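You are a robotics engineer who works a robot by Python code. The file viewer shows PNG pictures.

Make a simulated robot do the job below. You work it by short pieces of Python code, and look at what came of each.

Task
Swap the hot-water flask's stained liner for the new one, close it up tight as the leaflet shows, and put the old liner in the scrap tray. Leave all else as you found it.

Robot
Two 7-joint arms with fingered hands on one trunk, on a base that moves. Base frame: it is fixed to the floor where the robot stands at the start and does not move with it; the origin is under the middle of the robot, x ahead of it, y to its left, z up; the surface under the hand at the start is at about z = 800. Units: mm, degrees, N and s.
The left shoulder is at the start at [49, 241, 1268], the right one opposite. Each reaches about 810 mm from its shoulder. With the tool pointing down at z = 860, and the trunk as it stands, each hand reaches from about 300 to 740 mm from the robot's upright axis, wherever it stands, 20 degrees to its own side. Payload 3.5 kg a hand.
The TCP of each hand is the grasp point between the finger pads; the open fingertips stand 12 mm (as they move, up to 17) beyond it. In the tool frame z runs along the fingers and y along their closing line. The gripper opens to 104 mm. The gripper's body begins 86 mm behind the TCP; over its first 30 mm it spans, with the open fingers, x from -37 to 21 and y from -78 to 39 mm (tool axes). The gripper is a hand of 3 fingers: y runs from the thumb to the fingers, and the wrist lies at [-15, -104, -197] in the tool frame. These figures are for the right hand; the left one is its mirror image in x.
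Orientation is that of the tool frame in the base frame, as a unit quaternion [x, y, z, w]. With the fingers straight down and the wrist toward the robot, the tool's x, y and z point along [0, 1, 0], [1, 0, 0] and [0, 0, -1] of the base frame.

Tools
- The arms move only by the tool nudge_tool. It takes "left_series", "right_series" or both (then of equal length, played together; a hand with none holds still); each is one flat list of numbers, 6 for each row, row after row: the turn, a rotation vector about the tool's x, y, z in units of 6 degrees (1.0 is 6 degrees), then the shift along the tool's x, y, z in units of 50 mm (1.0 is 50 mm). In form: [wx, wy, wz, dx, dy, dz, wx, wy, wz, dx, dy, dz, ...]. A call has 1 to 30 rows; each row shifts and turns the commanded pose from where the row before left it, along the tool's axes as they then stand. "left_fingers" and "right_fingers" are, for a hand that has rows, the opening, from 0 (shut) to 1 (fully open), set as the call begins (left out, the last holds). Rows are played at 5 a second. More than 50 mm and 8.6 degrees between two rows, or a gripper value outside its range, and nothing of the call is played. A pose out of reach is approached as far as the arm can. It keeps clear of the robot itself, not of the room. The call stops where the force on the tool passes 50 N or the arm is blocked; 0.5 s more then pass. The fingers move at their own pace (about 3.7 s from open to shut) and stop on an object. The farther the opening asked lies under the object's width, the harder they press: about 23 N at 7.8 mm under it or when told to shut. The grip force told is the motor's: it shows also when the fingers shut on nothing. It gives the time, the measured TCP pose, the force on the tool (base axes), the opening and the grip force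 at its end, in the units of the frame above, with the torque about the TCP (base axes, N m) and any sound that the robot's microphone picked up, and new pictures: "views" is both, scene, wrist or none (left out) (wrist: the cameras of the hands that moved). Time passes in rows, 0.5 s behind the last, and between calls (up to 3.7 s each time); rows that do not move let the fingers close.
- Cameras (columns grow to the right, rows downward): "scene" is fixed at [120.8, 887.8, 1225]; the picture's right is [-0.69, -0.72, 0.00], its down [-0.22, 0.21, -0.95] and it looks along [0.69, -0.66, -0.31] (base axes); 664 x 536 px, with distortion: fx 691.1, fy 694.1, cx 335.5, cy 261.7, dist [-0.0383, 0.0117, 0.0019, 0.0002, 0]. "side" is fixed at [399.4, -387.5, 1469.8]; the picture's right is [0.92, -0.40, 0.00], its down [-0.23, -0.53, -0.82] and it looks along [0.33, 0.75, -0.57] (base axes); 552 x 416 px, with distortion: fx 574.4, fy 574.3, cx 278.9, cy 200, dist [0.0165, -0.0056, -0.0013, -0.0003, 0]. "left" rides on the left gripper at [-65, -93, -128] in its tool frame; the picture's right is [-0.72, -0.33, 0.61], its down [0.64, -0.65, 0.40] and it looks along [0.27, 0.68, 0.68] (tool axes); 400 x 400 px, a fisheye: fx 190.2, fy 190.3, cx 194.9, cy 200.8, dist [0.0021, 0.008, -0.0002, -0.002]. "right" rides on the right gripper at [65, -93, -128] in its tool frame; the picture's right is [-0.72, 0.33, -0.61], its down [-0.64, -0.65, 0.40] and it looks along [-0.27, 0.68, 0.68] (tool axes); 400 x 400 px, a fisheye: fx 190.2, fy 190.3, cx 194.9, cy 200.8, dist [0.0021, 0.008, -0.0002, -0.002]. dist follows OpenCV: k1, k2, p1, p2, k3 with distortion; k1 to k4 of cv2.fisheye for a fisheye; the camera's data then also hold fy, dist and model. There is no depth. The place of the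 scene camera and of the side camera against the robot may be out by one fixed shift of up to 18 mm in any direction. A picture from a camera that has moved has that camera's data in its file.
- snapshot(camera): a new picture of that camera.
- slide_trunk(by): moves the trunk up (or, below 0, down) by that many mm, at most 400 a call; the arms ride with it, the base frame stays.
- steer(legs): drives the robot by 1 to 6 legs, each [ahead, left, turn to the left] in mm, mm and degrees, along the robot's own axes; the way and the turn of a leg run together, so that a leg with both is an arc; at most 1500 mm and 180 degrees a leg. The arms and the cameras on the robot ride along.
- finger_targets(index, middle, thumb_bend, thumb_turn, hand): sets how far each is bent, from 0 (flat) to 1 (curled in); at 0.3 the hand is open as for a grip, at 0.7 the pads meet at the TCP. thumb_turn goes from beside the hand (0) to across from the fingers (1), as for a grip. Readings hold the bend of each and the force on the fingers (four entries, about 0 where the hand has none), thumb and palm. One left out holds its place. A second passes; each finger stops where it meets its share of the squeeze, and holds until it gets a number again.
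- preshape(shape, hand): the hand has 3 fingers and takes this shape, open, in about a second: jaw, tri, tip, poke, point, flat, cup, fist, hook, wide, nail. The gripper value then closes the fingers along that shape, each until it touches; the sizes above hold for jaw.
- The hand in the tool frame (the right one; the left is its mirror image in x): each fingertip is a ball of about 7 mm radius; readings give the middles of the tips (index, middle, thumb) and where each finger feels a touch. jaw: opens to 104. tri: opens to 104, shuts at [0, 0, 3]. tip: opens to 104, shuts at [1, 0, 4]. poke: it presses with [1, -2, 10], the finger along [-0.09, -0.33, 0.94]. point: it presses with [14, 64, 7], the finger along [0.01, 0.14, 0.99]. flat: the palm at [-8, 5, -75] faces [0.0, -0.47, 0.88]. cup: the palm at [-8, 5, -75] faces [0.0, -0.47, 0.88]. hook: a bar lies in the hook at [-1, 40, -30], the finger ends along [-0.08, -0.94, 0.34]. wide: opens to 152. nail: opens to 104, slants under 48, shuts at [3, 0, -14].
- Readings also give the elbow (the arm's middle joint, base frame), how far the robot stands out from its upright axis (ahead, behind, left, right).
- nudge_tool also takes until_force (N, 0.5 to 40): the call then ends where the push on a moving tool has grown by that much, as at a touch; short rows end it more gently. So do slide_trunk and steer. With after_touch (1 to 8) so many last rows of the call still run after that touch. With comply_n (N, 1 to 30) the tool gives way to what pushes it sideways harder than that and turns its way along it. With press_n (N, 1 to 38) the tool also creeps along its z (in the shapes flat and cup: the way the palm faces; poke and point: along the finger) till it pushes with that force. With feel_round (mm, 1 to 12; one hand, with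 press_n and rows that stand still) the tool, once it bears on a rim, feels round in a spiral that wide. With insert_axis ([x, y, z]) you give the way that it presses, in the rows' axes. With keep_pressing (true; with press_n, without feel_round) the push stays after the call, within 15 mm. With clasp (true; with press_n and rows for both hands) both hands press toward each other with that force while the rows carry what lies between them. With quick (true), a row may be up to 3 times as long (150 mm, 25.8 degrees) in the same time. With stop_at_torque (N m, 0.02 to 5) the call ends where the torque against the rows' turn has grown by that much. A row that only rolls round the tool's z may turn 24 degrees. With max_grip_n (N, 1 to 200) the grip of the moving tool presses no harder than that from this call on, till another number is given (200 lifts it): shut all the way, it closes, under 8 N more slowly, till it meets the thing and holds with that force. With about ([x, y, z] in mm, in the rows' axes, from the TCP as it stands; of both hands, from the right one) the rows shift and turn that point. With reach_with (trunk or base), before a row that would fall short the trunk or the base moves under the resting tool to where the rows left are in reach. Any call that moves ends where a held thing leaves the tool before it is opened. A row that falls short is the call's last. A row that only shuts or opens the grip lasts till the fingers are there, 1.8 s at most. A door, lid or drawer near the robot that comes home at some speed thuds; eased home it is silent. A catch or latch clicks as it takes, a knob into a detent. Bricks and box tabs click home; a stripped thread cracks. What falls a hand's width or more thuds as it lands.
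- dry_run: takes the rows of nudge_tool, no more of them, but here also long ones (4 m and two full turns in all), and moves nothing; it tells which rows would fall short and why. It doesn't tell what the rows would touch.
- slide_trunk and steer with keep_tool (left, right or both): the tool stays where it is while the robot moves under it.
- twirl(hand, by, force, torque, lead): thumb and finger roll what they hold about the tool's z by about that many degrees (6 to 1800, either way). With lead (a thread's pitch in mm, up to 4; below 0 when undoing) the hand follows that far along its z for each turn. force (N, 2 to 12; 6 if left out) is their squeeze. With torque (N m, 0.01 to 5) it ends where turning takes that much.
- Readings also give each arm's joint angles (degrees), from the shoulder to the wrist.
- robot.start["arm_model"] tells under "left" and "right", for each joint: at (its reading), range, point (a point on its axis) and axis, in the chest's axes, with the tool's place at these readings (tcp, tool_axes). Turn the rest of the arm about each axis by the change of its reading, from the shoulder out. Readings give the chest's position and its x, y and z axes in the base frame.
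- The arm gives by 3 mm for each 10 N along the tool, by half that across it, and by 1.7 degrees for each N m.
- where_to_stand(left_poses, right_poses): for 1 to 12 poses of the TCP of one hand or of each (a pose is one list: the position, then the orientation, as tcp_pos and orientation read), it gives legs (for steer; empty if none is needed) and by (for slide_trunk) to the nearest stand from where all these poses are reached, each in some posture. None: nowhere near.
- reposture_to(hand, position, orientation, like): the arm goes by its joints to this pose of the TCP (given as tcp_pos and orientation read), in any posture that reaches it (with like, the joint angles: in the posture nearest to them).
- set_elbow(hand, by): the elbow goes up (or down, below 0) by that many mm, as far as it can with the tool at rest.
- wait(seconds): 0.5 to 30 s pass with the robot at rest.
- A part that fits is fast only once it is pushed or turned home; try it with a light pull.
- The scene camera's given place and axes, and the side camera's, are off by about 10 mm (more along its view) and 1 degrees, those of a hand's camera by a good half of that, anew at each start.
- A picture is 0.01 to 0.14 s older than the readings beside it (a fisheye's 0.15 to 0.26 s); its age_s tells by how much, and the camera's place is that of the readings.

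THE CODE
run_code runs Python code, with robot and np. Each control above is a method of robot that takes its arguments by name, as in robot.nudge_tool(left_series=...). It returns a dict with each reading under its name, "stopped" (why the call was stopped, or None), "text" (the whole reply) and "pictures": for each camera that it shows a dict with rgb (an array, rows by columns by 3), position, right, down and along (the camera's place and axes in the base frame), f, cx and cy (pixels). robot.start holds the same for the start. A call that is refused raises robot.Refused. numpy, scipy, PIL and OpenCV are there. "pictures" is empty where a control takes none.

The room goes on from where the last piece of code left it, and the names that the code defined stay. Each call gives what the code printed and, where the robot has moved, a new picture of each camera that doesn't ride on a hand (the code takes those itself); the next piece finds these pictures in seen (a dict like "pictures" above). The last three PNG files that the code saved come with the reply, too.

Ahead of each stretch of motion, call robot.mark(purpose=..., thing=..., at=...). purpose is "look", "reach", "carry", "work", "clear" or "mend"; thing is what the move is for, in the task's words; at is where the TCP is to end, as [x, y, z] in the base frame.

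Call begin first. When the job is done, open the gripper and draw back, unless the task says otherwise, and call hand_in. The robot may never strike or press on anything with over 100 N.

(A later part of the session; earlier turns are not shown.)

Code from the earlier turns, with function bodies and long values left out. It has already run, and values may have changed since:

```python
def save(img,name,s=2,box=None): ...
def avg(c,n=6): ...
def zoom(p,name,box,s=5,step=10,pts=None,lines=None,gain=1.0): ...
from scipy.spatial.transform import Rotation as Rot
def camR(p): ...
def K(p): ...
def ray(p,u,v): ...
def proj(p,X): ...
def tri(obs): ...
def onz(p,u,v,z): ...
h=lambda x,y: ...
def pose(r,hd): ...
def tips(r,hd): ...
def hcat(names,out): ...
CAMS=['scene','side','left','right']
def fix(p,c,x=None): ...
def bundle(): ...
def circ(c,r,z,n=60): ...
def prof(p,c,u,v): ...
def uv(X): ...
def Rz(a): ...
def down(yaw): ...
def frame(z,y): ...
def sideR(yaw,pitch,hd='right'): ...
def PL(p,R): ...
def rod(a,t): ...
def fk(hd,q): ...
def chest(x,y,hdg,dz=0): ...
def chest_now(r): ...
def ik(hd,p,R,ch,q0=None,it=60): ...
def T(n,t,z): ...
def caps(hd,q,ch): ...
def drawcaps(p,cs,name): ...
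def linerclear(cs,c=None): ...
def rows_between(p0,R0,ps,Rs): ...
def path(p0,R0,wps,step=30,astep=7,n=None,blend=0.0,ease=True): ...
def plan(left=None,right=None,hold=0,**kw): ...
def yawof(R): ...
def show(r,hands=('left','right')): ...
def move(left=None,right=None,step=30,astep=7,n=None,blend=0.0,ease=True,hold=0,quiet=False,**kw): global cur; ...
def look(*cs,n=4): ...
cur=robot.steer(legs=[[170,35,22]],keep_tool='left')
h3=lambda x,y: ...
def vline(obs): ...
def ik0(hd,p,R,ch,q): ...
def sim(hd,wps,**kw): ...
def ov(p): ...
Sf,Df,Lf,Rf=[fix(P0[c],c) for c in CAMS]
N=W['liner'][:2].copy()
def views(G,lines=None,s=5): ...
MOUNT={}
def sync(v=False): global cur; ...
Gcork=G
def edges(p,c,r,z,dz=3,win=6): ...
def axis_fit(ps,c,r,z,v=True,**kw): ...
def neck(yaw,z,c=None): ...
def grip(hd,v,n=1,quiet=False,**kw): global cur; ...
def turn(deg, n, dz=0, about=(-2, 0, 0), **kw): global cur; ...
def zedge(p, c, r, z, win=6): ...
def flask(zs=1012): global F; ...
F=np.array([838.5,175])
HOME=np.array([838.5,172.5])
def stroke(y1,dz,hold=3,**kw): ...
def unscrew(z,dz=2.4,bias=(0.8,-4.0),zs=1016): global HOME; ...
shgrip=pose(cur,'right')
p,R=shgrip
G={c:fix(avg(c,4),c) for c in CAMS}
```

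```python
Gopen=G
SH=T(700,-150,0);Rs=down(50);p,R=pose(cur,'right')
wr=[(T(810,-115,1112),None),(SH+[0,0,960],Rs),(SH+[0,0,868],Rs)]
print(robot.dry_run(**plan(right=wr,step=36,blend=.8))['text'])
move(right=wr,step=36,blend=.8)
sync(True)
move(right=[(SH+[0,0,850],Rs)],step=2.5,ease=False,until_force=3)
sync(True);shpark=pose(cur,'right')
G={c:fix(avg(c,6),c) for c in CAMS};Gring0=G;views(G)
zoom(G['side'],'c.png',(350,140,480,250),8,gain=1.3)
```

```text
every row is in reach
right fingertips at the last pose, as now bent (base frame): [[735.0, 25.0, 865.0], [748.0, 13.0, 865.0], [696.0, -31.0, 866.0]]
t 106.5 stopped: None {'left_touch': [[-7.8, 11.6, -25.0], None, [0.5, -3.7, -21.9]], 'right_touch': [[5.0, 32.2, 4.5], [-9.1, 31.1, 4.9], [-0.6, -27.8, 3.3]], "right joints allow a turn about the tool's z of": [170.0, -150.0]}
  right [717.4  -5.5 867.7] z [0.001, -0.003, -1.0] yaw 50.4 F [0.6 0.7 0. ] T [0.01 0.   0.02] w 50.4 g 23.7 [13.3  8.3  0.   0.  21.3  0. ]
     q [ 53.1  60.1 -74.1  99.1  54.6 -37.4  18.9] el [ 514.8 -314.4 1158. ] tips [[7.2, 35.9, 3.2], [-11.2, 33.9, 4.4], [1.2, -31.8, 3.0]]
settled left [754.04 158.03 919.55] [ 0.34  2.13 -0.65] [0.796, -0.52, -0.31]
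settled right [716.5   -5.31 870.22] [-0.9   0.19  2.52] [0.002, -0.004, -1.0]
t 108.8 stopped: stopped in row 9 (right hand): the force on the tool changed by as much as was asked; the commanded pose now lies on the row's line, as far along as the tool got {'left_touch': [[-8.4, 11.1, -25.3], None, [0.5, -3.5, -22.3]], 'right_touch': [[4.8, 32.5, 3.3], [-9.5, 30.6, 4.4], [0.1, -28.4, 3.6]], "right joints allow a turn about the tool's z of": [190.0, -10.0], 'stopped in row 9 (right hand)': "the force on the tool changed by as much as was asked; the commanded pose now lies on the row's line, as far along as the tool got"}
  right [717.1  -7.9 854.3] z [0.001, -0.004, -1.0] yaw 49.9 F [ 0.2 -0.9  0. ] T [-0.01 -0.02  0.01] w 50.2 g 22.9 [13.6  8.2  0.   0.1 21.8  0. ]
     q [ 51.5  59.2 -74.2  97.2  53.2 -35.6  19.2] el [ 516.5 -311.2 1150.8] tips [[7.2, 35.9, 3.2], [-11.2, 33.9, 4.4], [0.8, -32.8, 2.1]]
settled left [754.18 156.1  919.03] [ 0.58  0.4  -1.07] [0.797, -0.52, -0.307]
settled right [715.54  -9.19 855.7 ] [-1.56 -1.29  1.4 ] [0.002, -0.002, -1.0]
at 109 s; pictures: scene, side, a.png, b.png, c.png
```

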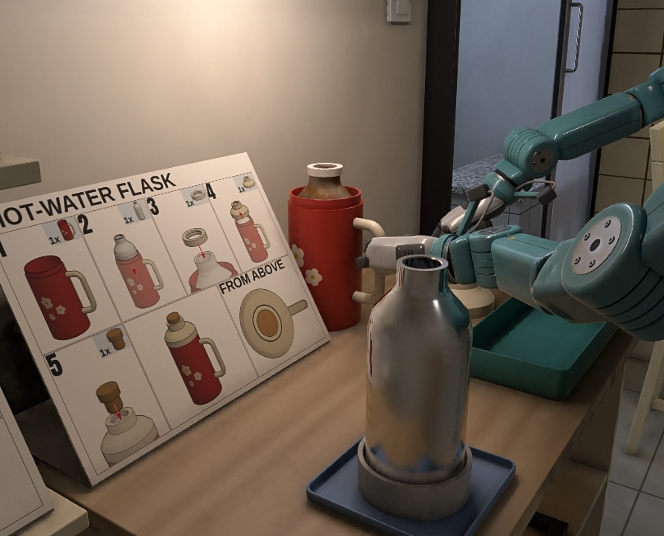

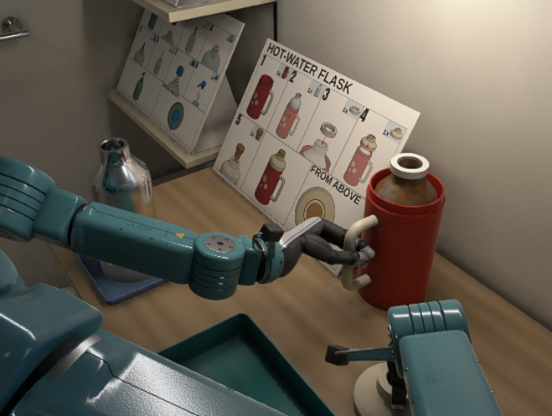

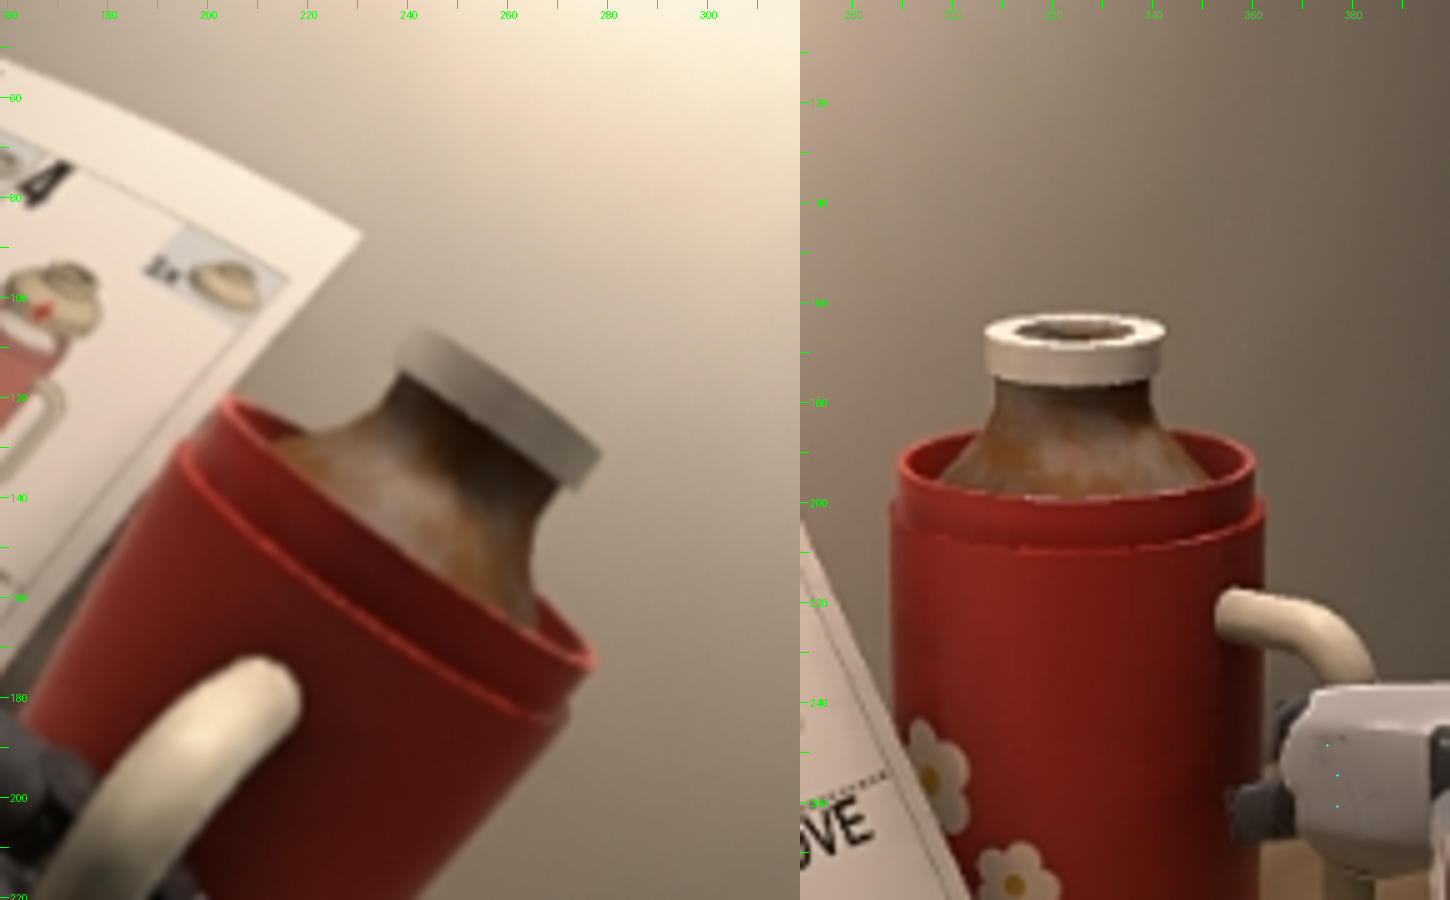

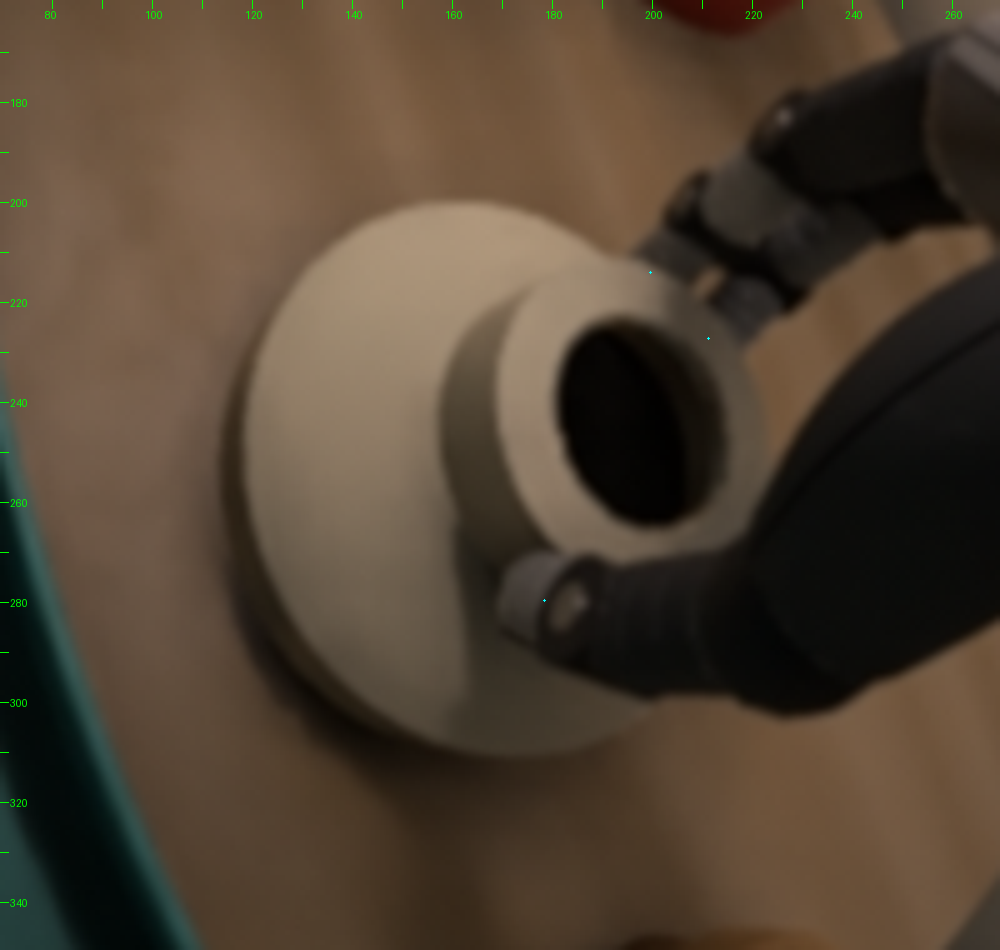

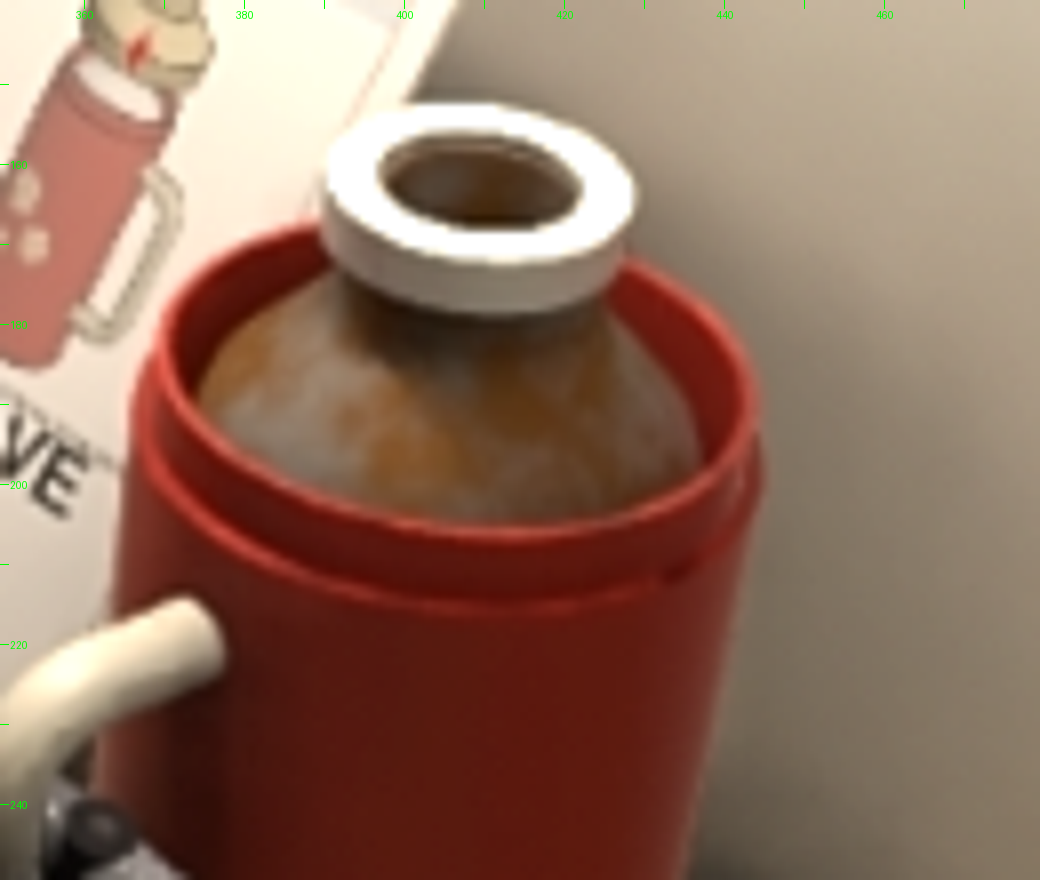

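```python
ps=[G['scene'],G['side'],G['left']]
RG=axis_fit([G['scene'],G['left']],F,26,1036,dz=2,win=4)
axis_fit([G['scene'],G['left']],F,23,1026,dz=1.5,win=4)
axis_fit(ps,F,56,975)
print('ring top tri',tri([(G['scene'],324,165),(G['side'],409,162)]),onz(G['side'],409,162,1041))
print('ring bottom',[zedge(p,RG,26,1030,4) for p in ps],'top',[zedge(p,RG,26,1041,4) for p in ps])
print('shell rim',[zedge(p,F,53,1004,4) for p in ps])
c=axis_fit([Gopen['scene'],Gopen['left']],F,57.5,1071);print('skirt bottom lifted',[zedge(Gopen[k],c,57.5,1061) for k in('scene','left')],'skirt top',[zedge(Gopen[k],c,57.5,1080) for k in('scene','left')])
print('cork bottom',zedge(Gcork['scene'],[846,168],14,1070))
print('new liner top',zedge(Sf,N,22.7,1037,4))
print('side ring inner',onz(G['side'],396.5,161,1041),onz(G['side'],421.7,163,1041))
```

```text
axis z 1036 [834.66 188.72] res [ 0. -0.] r [25.77 25.92]
axis z 1026 [835.19 188.8 ] res [-0.  0.] r [23.05 22.52]
axis z 975 [833.03 189.49] res [-0.16 -0.23  0.27] r [56.33 56.19 56.58]
ring top tri (array([ 832.99,  190.11, 1045.21]), [np.float64(0.6), np.float64(0.6)]) [ 836.61  194.94 1041.  ]
ring bottom [np.float64(1032.93), np.float64(1032.84), np.float64(1029.69)] top [np.float64(1043.78), np.float64(1043.59), np.float64(1040.93)]
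shell rim [np.float64(1005.37), np.float64(1005.08), np.float64(1002.02)]
axis z 1071 [830.56 190.68] res [0. 0.] r [57.56 56.78]
skirt bottom lifted [np.float64(1063.99), np.float64(1058.67)] skirt top [np.float64(1081.89), np.float64(1077.07)]
cork bottom 1069.87
new liner top 1039.3
side ring inner [ 821.88  204.41 1041.  ] [ 851.49  185.4  1041.  ]
at 109 s; pictures: none, as the robot has not moved
```

```python
cmd={}
def sync(v=False):
    # blend the reading, the hand camera's reading and the last commanded pose
    global cur
    if cur.get('_s'): return
    cur=dict(cur);cur['_s']=1
    for hd in('left','right'):
        c=robot.snapshot(camera=hd)['pictures'][hd]
        R=Rot.from_matrix(camR(c))*MOUNT[hd][1].inv();p=c['position']-R.apply(MOUNT[hd][0])
        p1,R1=pose(cur,hd);L_=[(p,R),(p1,R1)]
        if hd in cmd and np.linalg.norm(cmd[hd][0]-p)<5: L_+=[cmd[hd]]*2
        pm=np.mean([a for a,b in L_],0);Rm=Rot.concatenate([b for a,b in L_]).mean()
        if v: print('settled',hd,p,'read',p1,'->',pm)
        cur[hd+'_tcp_pos']=pm;cur[hd+'_orientation']=Rm.as_quat();cmd[hd]=(pm,Rm)
def move(left=None,right=None,step=30,astep=7,n=None,blend=0.0,ease=True,hold=0,quiet=False,**kw):
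    global cur
    sync();H={k:v for k,v in(('left',left),('right',right)) if v is not None};end={}
    for k,v in H.items():
        a,b=path(*pose(cur,k),v);end[k]=(a[-1],b[-1])
    cur=robot.nudge_tool(**plan(left,right,hold=hold,step=step,astep=astep,n=n,blend=blend,ease=ease),**kw)
    for k in H:
        if cur['stopped'] or 'press_n' in kw: cmd.pop(k,None)
        else: cmd[k]=end[k]
    if not quiet or cur['stopped']: show(cur,list(H))
    return cur
robot.mark(purpose='clear',thing='flask shoulder',at=[716,-8,920])
grip('right',0.72,quiet=True)
Gshpark,=look('right')
RG=np.array([833.6,189.3]);sync();p,R=pose(cur,'right')
robot.mark(purpose='reach',thing='seal ring',at=[834,189,1040])
move(right=[(p+[0,0,80],None),(T(790,-110,1065),down(30)),neck(25,1090,RG),neck(25,1060,RG)],step=36,blend=.7)
move(right=[neck(25,1040,RG)],step=9,right_fingers=0.66)
sync(True)
G={c:fix(avg(c,4),c) for c in CAMS};views(G,lambda p:[proj(p,circ(RG,26,z)) for z in(1031,1042)])
```

```text
t 113.6 stopped: None {'left_touch': [[-7.1, 11.1, -25.3], None, [1.2, -3.9, -21.7]], "right joints allow a turn about the tool's z of": [60.0, -50.0]}
  right [ 832.7  189.7 1060.5] z [-0.006, 0.002, -1.0] yaw 24.8 F [ 0.  -0.9 -0.6] T [0.01 0.03 0.  ] w 77.5 g 0.0 [0.  0.1 0.  0.  0.1 0. ]
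     q [ 82.7  20.1 -68.1  63.6  49.4 -70.9  39.2] el [ 591.7  -98.2 1216.7] tips [[6.2, 43.9, 3.8], [-10.9, 45.8, 3.0], [0.0, -45.9, 3.3]]
t 114.7 stopped: None {'left_touch': [[-7.4, 10.9, -24.8], None, [1.3, -3.3, -22.4]], "right joints allow a turn about the tool's z of": [60.0, -50.0]}
  right [ 833.5  191.1 1039.8] z [-0.003, 0.002, -1.0] yaw 24.8 F [ 0.6 -0.1 -0.5] T [0.03 0.02 0.01] w 71.2 g 0.1 [0.  0.  0.  0.1 0.  0.1]
     q [ 81.5  19.7 -70.   62.1  49.2 -67.9  39.7] el [ 591.1  -96.9 1212.5] tips [[6.0, 40.6, 4.3], [-10.5, 41.0, 4.1], [0.4, -42.4, 3.8]]
settled left [754.26 156.2  919.25] read [753.7 155.8 920.3] -> [753.94 156.   919.71]
settled right [ 834.4   191.38 1040.47] read [ 833.5  191.1 1039.8] -> [ 833.61  190.63 1040.07]
at 115 s; pictures: scene, side, a.png, b.png
```

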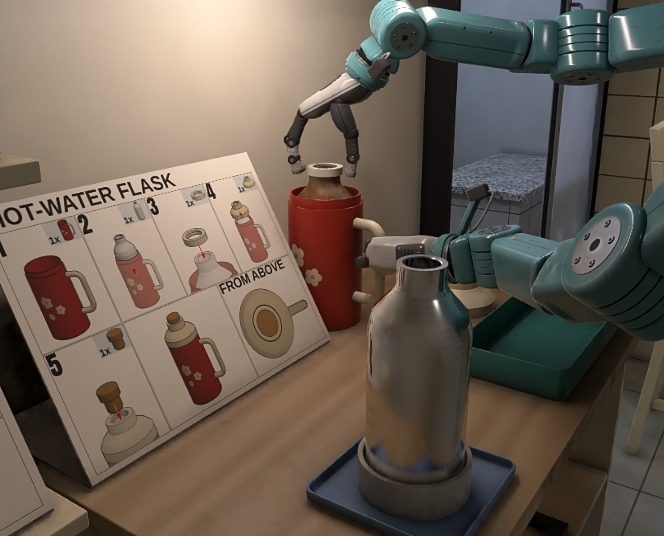

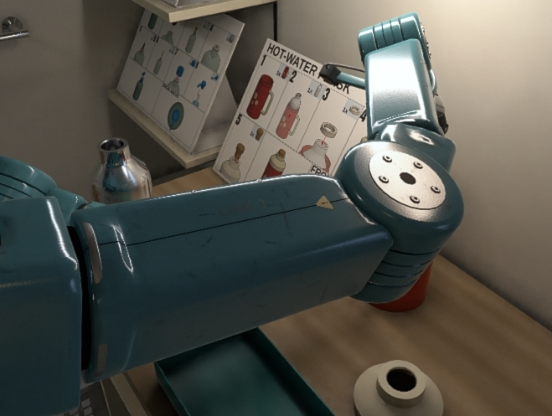

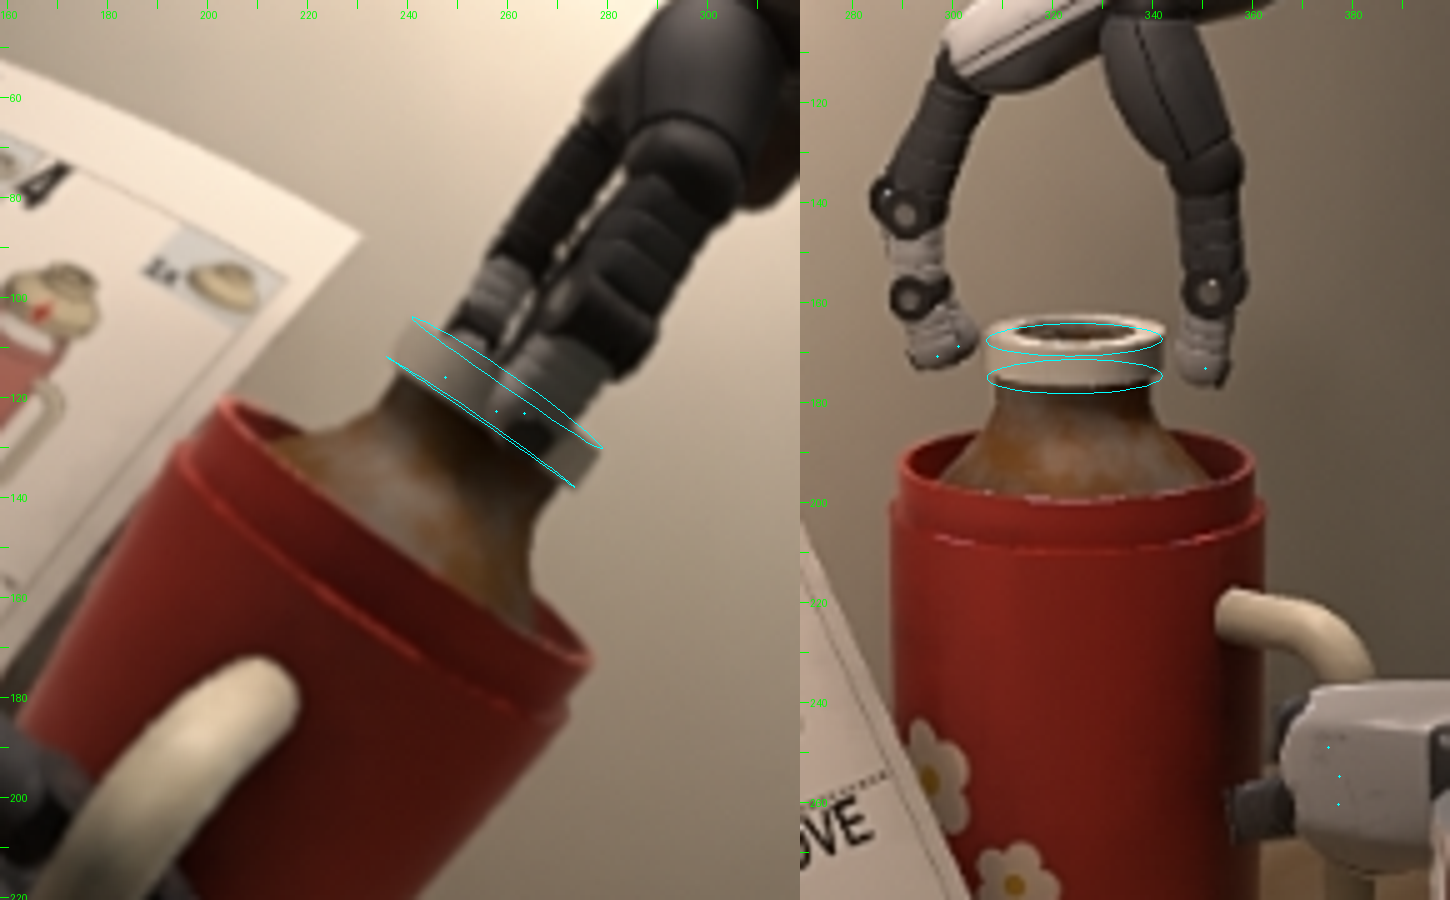

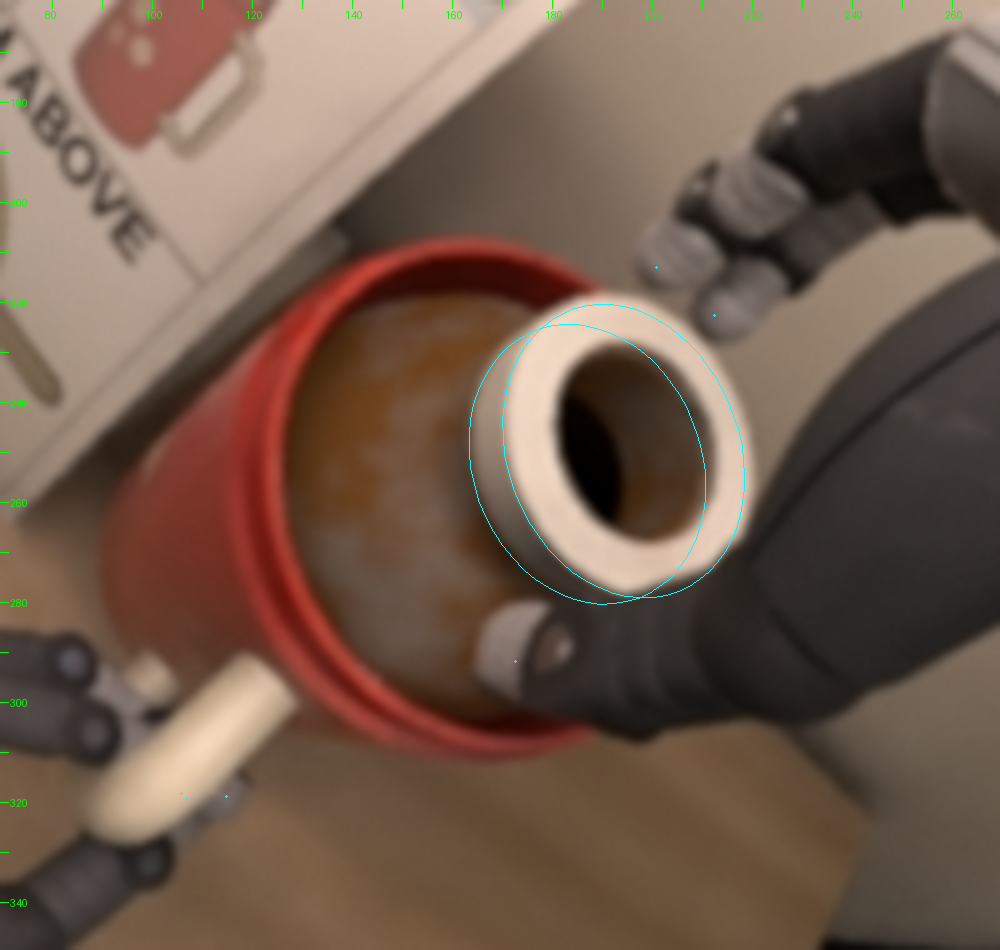

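```python
grip('right',0,max_grip_n=15)
sync(True);ringgrip=pose(cur,'right');p,R=ringgrip
Gringgrip={c:fix(avg(c,4),c) for c in CAMS}
robot.mark(purpose='work',thing='seal ring',at=[834,190,1065])
move(right=[(p+[0,0,22],None)],step=3,ease=False,hold=2)
G={c:fix(avg(c,4),c) for c in CAMS};views(G,lambda p:[proj(p,circ(RG,26,z)) for z in(1031,1042)])
```

```text
t 116.5 stopped: None {'left_mean force': [0.26, -0.13, 0.55], 'left_touch': [[-6.9, 9.9, -25.8], None, [0.8, -4.2, -21.6]], 'right_mean force': [0.33, -0.03, 0.04], 'right_touch': [[6.3, 22.9, 3.7], [-9.6, 24.1, 3.9], [-0.3, -27.2, 3.7]], "right joints allow a turn about the tool's z of": [60.0, -50.0]}
  left [753.6 155.8 920.3] z [0.796, -0.52, -0.309] yaw 57.1 F [-0.1 -0.2 -0.4] T [0.02 0.04 0.  ] w 0.1 g 23.2 [7.5 0.1 0.  0.  7.5 0. ]
     q [ 42.4  -6.7 -69.6  57.3 -45.6 -41.4 168. ] el [ 312.2  320.5 1038.1] tips [[-6.5, 3.3, 4.7], [10.7, 2.5, 1.8], [2.4, 2.2, -1.7]]
  right [ 833.5  190.8 1039.7] z [-0.003, 0.002, -1.0] yaw 24.8 F [-0.9  0.2 -0.2] T [0.02 0.01 0.01] w 43.4 g 15.0 [ 9.2  4.8  0.   0.1 14.3  0.1]
     q [ 81.5  19.7 -70.   62.1  49.2 -67.9  39.7] el [ 591.1  -96.9 1212.5] tips [[5.7, 27.8, 3.8], [-11.6, 26.3, 4.6], [-0.4, -33.7, 2.3]]
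settled left [754.17 156.24 919.16] read [753.6 155.8 920.3] -> [753.91 156.01 919.72]
settled right [ 834.38  191.12 1040.35] read [ 833.5  190.8 1039.7] -> [ 833.77  190.8  1040.05]
t 118.6 stopped: None {'left_mean force': [-0.51, 0.08, 1.18], 'left_touch': [[-7.3, 11.3, -24.5], None, [2.4, -3.2, -22.2]], 'right_mean force': [0.71, -0.28, 0.28], 'right_touch': [[6.2, 21.9, 4.0], [-9.1, 21.2, 4.0], [-0.3, -29.3, 2.8]], "right joints allow a turn about the tool's z of": [60.0, -50.0]}
  right [ 832.8  190.4 1061.7] z [-0.003, 0.002, -1.0] yaw 24.8 F [0.8 0.3 0.5] T [0.03 0.01 0.  ] w 42.2 g 14.9 [ 9.5  4.8  0.   0.  14.8  0. ]
     q [ 83.3  19.7 -69.   62.4  50.1 -70.1  38.9] el [ 592.   -99.5 1219.9] tips [[6.6, 26.7, 4.1], [-11.9, 25.8, 4.1], [0.7, -33.2, 2.6]]
at 119 s; pictures: scene, side, a.png, b.png
```

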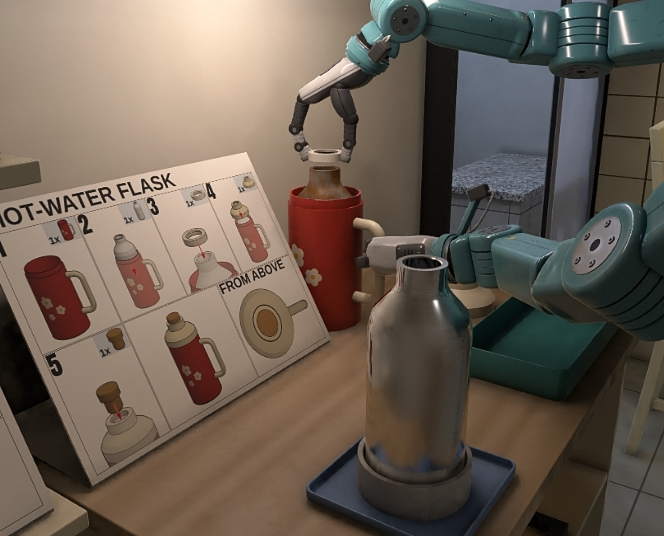

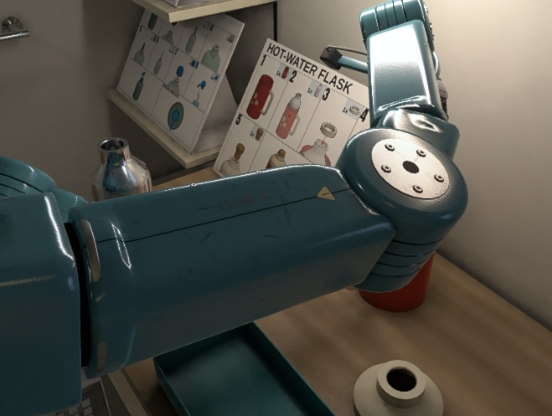

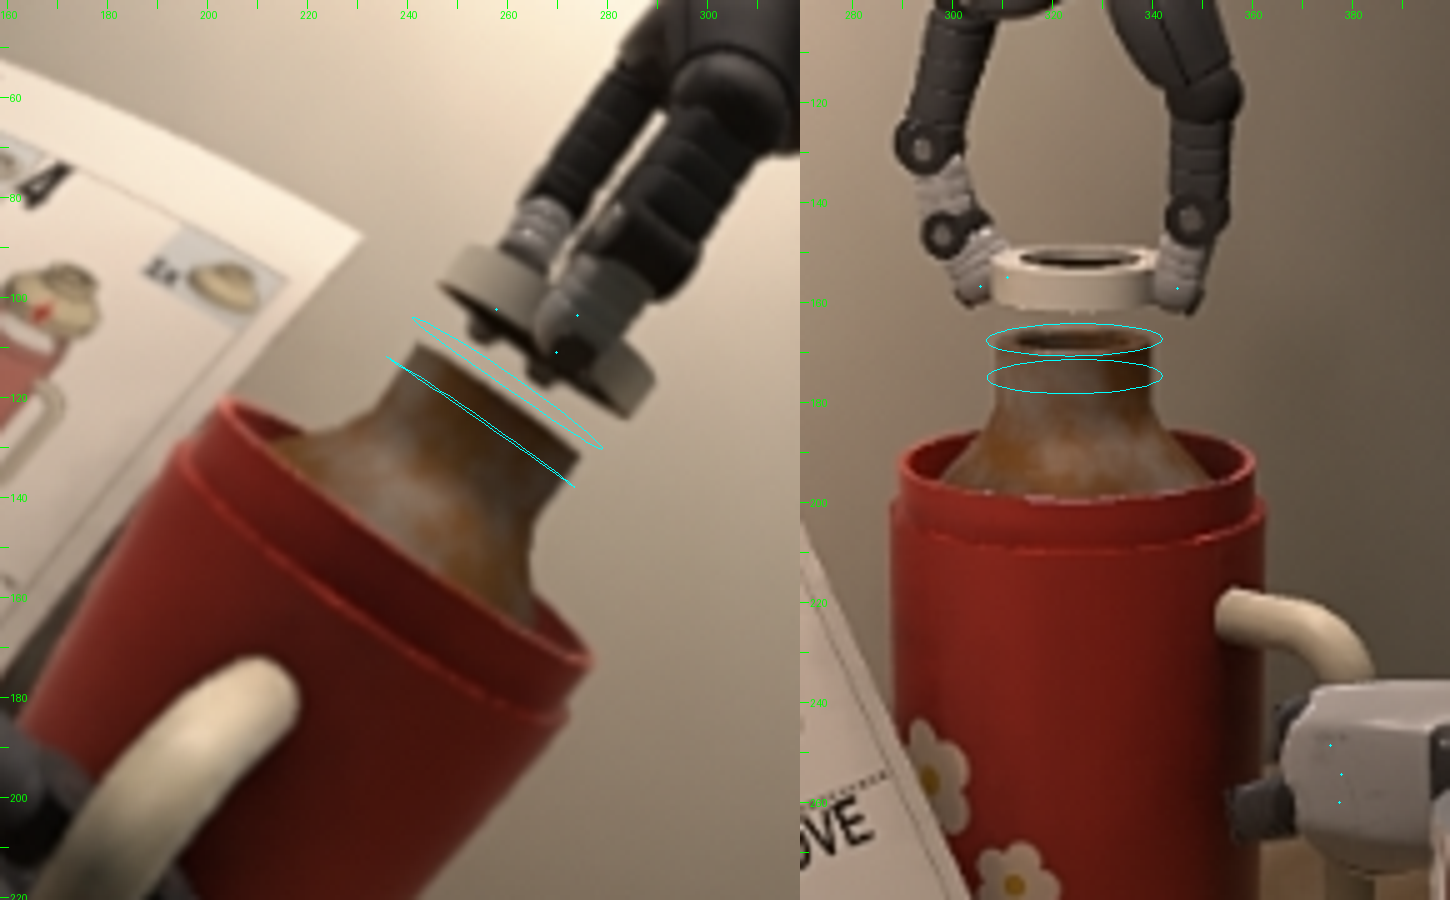

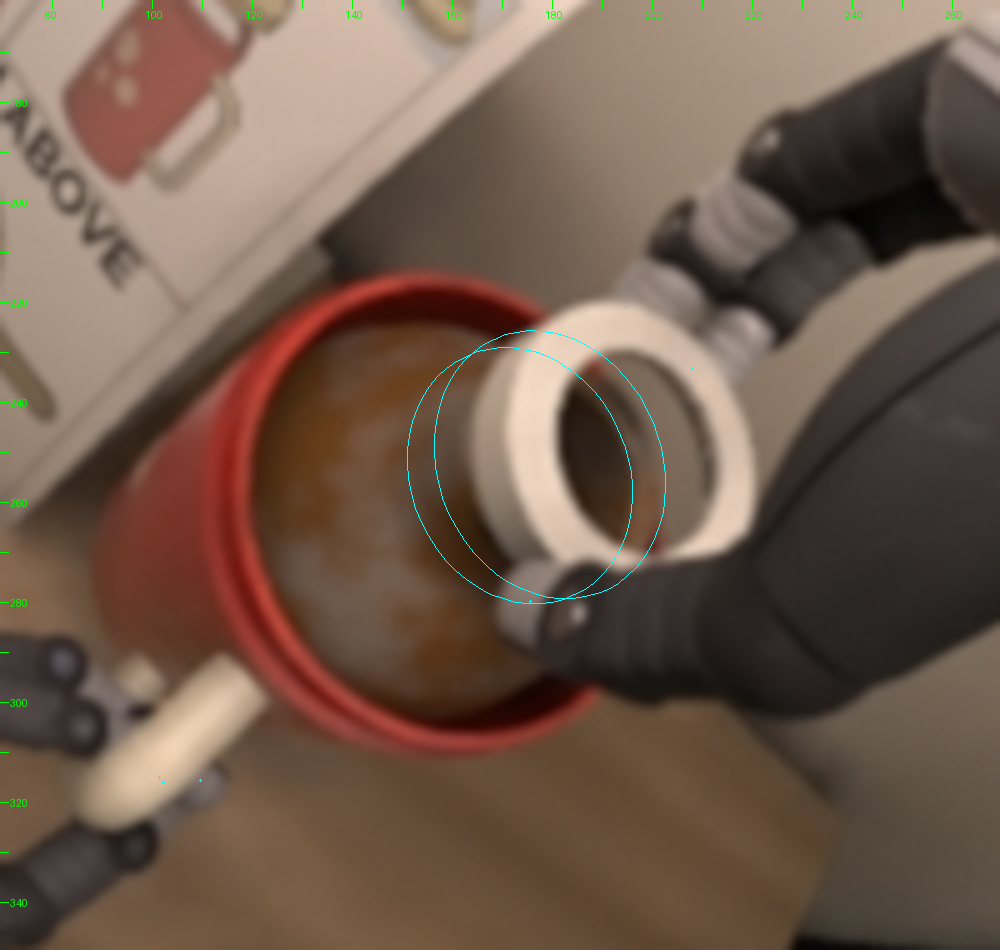

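```python
Gringup=G;sync();ringup=pose(cur,'right')
RP=T(810,-220,0);Rr=down(25)
robot.mark(purpose='carry',thing='seal ring',at=[float(RP[0]),float(RP[1]),812])
wr=[(T(845,-20,1072),Rr),(T(825,-150,1050),Rr),(RP+[0,0,900],Rr),(RP+[0,0,822],Rr)]
print(robot.dry_run(**plan(right=wr,step=36,blend=.7))['text'])
move(right=wr,step=36,blend=.7)
move(right=[(RP+[0,0,806],Rr)],step=2,ease=False,until_force=2.5)
sync(True);ringpark=pose(cur,'right')
G={c:fix(avg(c,6),c) for c in CAMS};Gold=G;views(G)
LN=axis_fit([G['scene'],G['left']],F,23,1031,dz=3,win=4)
print([zedge(G[k],LN,23,1038,4) for k in('scene','side','left')])
zoom(G['side'],'c.png',(350,140,480,250),8,gain=1.3)
```

```text
every row is in reach
right fingertips at the last pose, as now bent (base frame): [[862.0, -37.0, 817.0], [869.0, -54.0, 817.0], [810.0, -69.0, 818.0]]
t 121.9 stopped: None {'left_touch': [[-6.7, 11.2, -24.5], None, [2.3, -3.2, -21.9]], 'right_touch': [[6.2, 22.4, 4.4], [-9.2, 21.2, 3.6], [1.7, -28.8, 2.9]], "right joints allow a turn about the tool's z of": [90.0, 0.0]}
  right [838.3 -54.2 819.5] z [0.006, 0.006, -1.0] yaw 25.4 F [0.  0.2 0.4] T [ 0.01 -0.03  0.01] w 42.3 g 15.4 [ 9.8  5.6  0.   0.  15.4  0. ]
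     q [ 53.4  46.8 -69.3  65.1  53.7 -33.4  24.4] el [ 534.3 -258.  1124.4] tips [[6.6, 26.7, 4.1], [-11.4, 25.8, 3.7], [1.0, -33.6, 3.6]]
t 123.8 stopped: stopped in row 7 (right hand): the force on the tool changed by as much as was asked; the commanded pose now lies on the row's line, as far along as the tool got {'left_touch': [[-7.2, 11.6, -24.5], None, [2.2, -2.8, -22.2]], 'right_touch': [[6.0, 22.1, 3.6], [-8.8, 21.2, 3.9], [0.8, -29.1, 2.8]], "right joints allow a turn about the tool's z of": [90.0, 0.0], 'stopped in row 7 (right hand)': "the force on the tool changed by as much as was asked; the commanded pose now lies on the row's line, as far along as the tool got"}
  right [840.4 -53.8 812.3] z [0.003, 0.001, -1.0] yaw 25.1 F [-0.8  0.2  0.9] T [ 0.02 -0.02  0.01] w 42.1 g 15.1 [10.6  5.6  0.1  0.  15.6  0.1]
     q [ 53.1  45.5 -69.3  63.2  53.4 -32.9  24.2] el [ 536.9 -253.7 1121.9] tips [[6.1, 25.6, 3.7], [-11.4, 25.8, 3.7], [1.0, -33.6, 3.6]]
settled left [754.04 156.2  919.32] read [753.5 155.8 920.4] -> [753.78 156.01 919.84]
settled right [839.45 -54.37 812.25] read [840.4 -53.8 812.3] -> [839.92 -54.08 812.27]
axis z 1031 [834.71 188.93] res [-0.  0.] r [23.13 22.67]
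[np.float64(1041.24), np.float64(1040.94), np.float64(1037.76)]
at 124 s; pictures: scene, side, a.png, b.png, c.png
```

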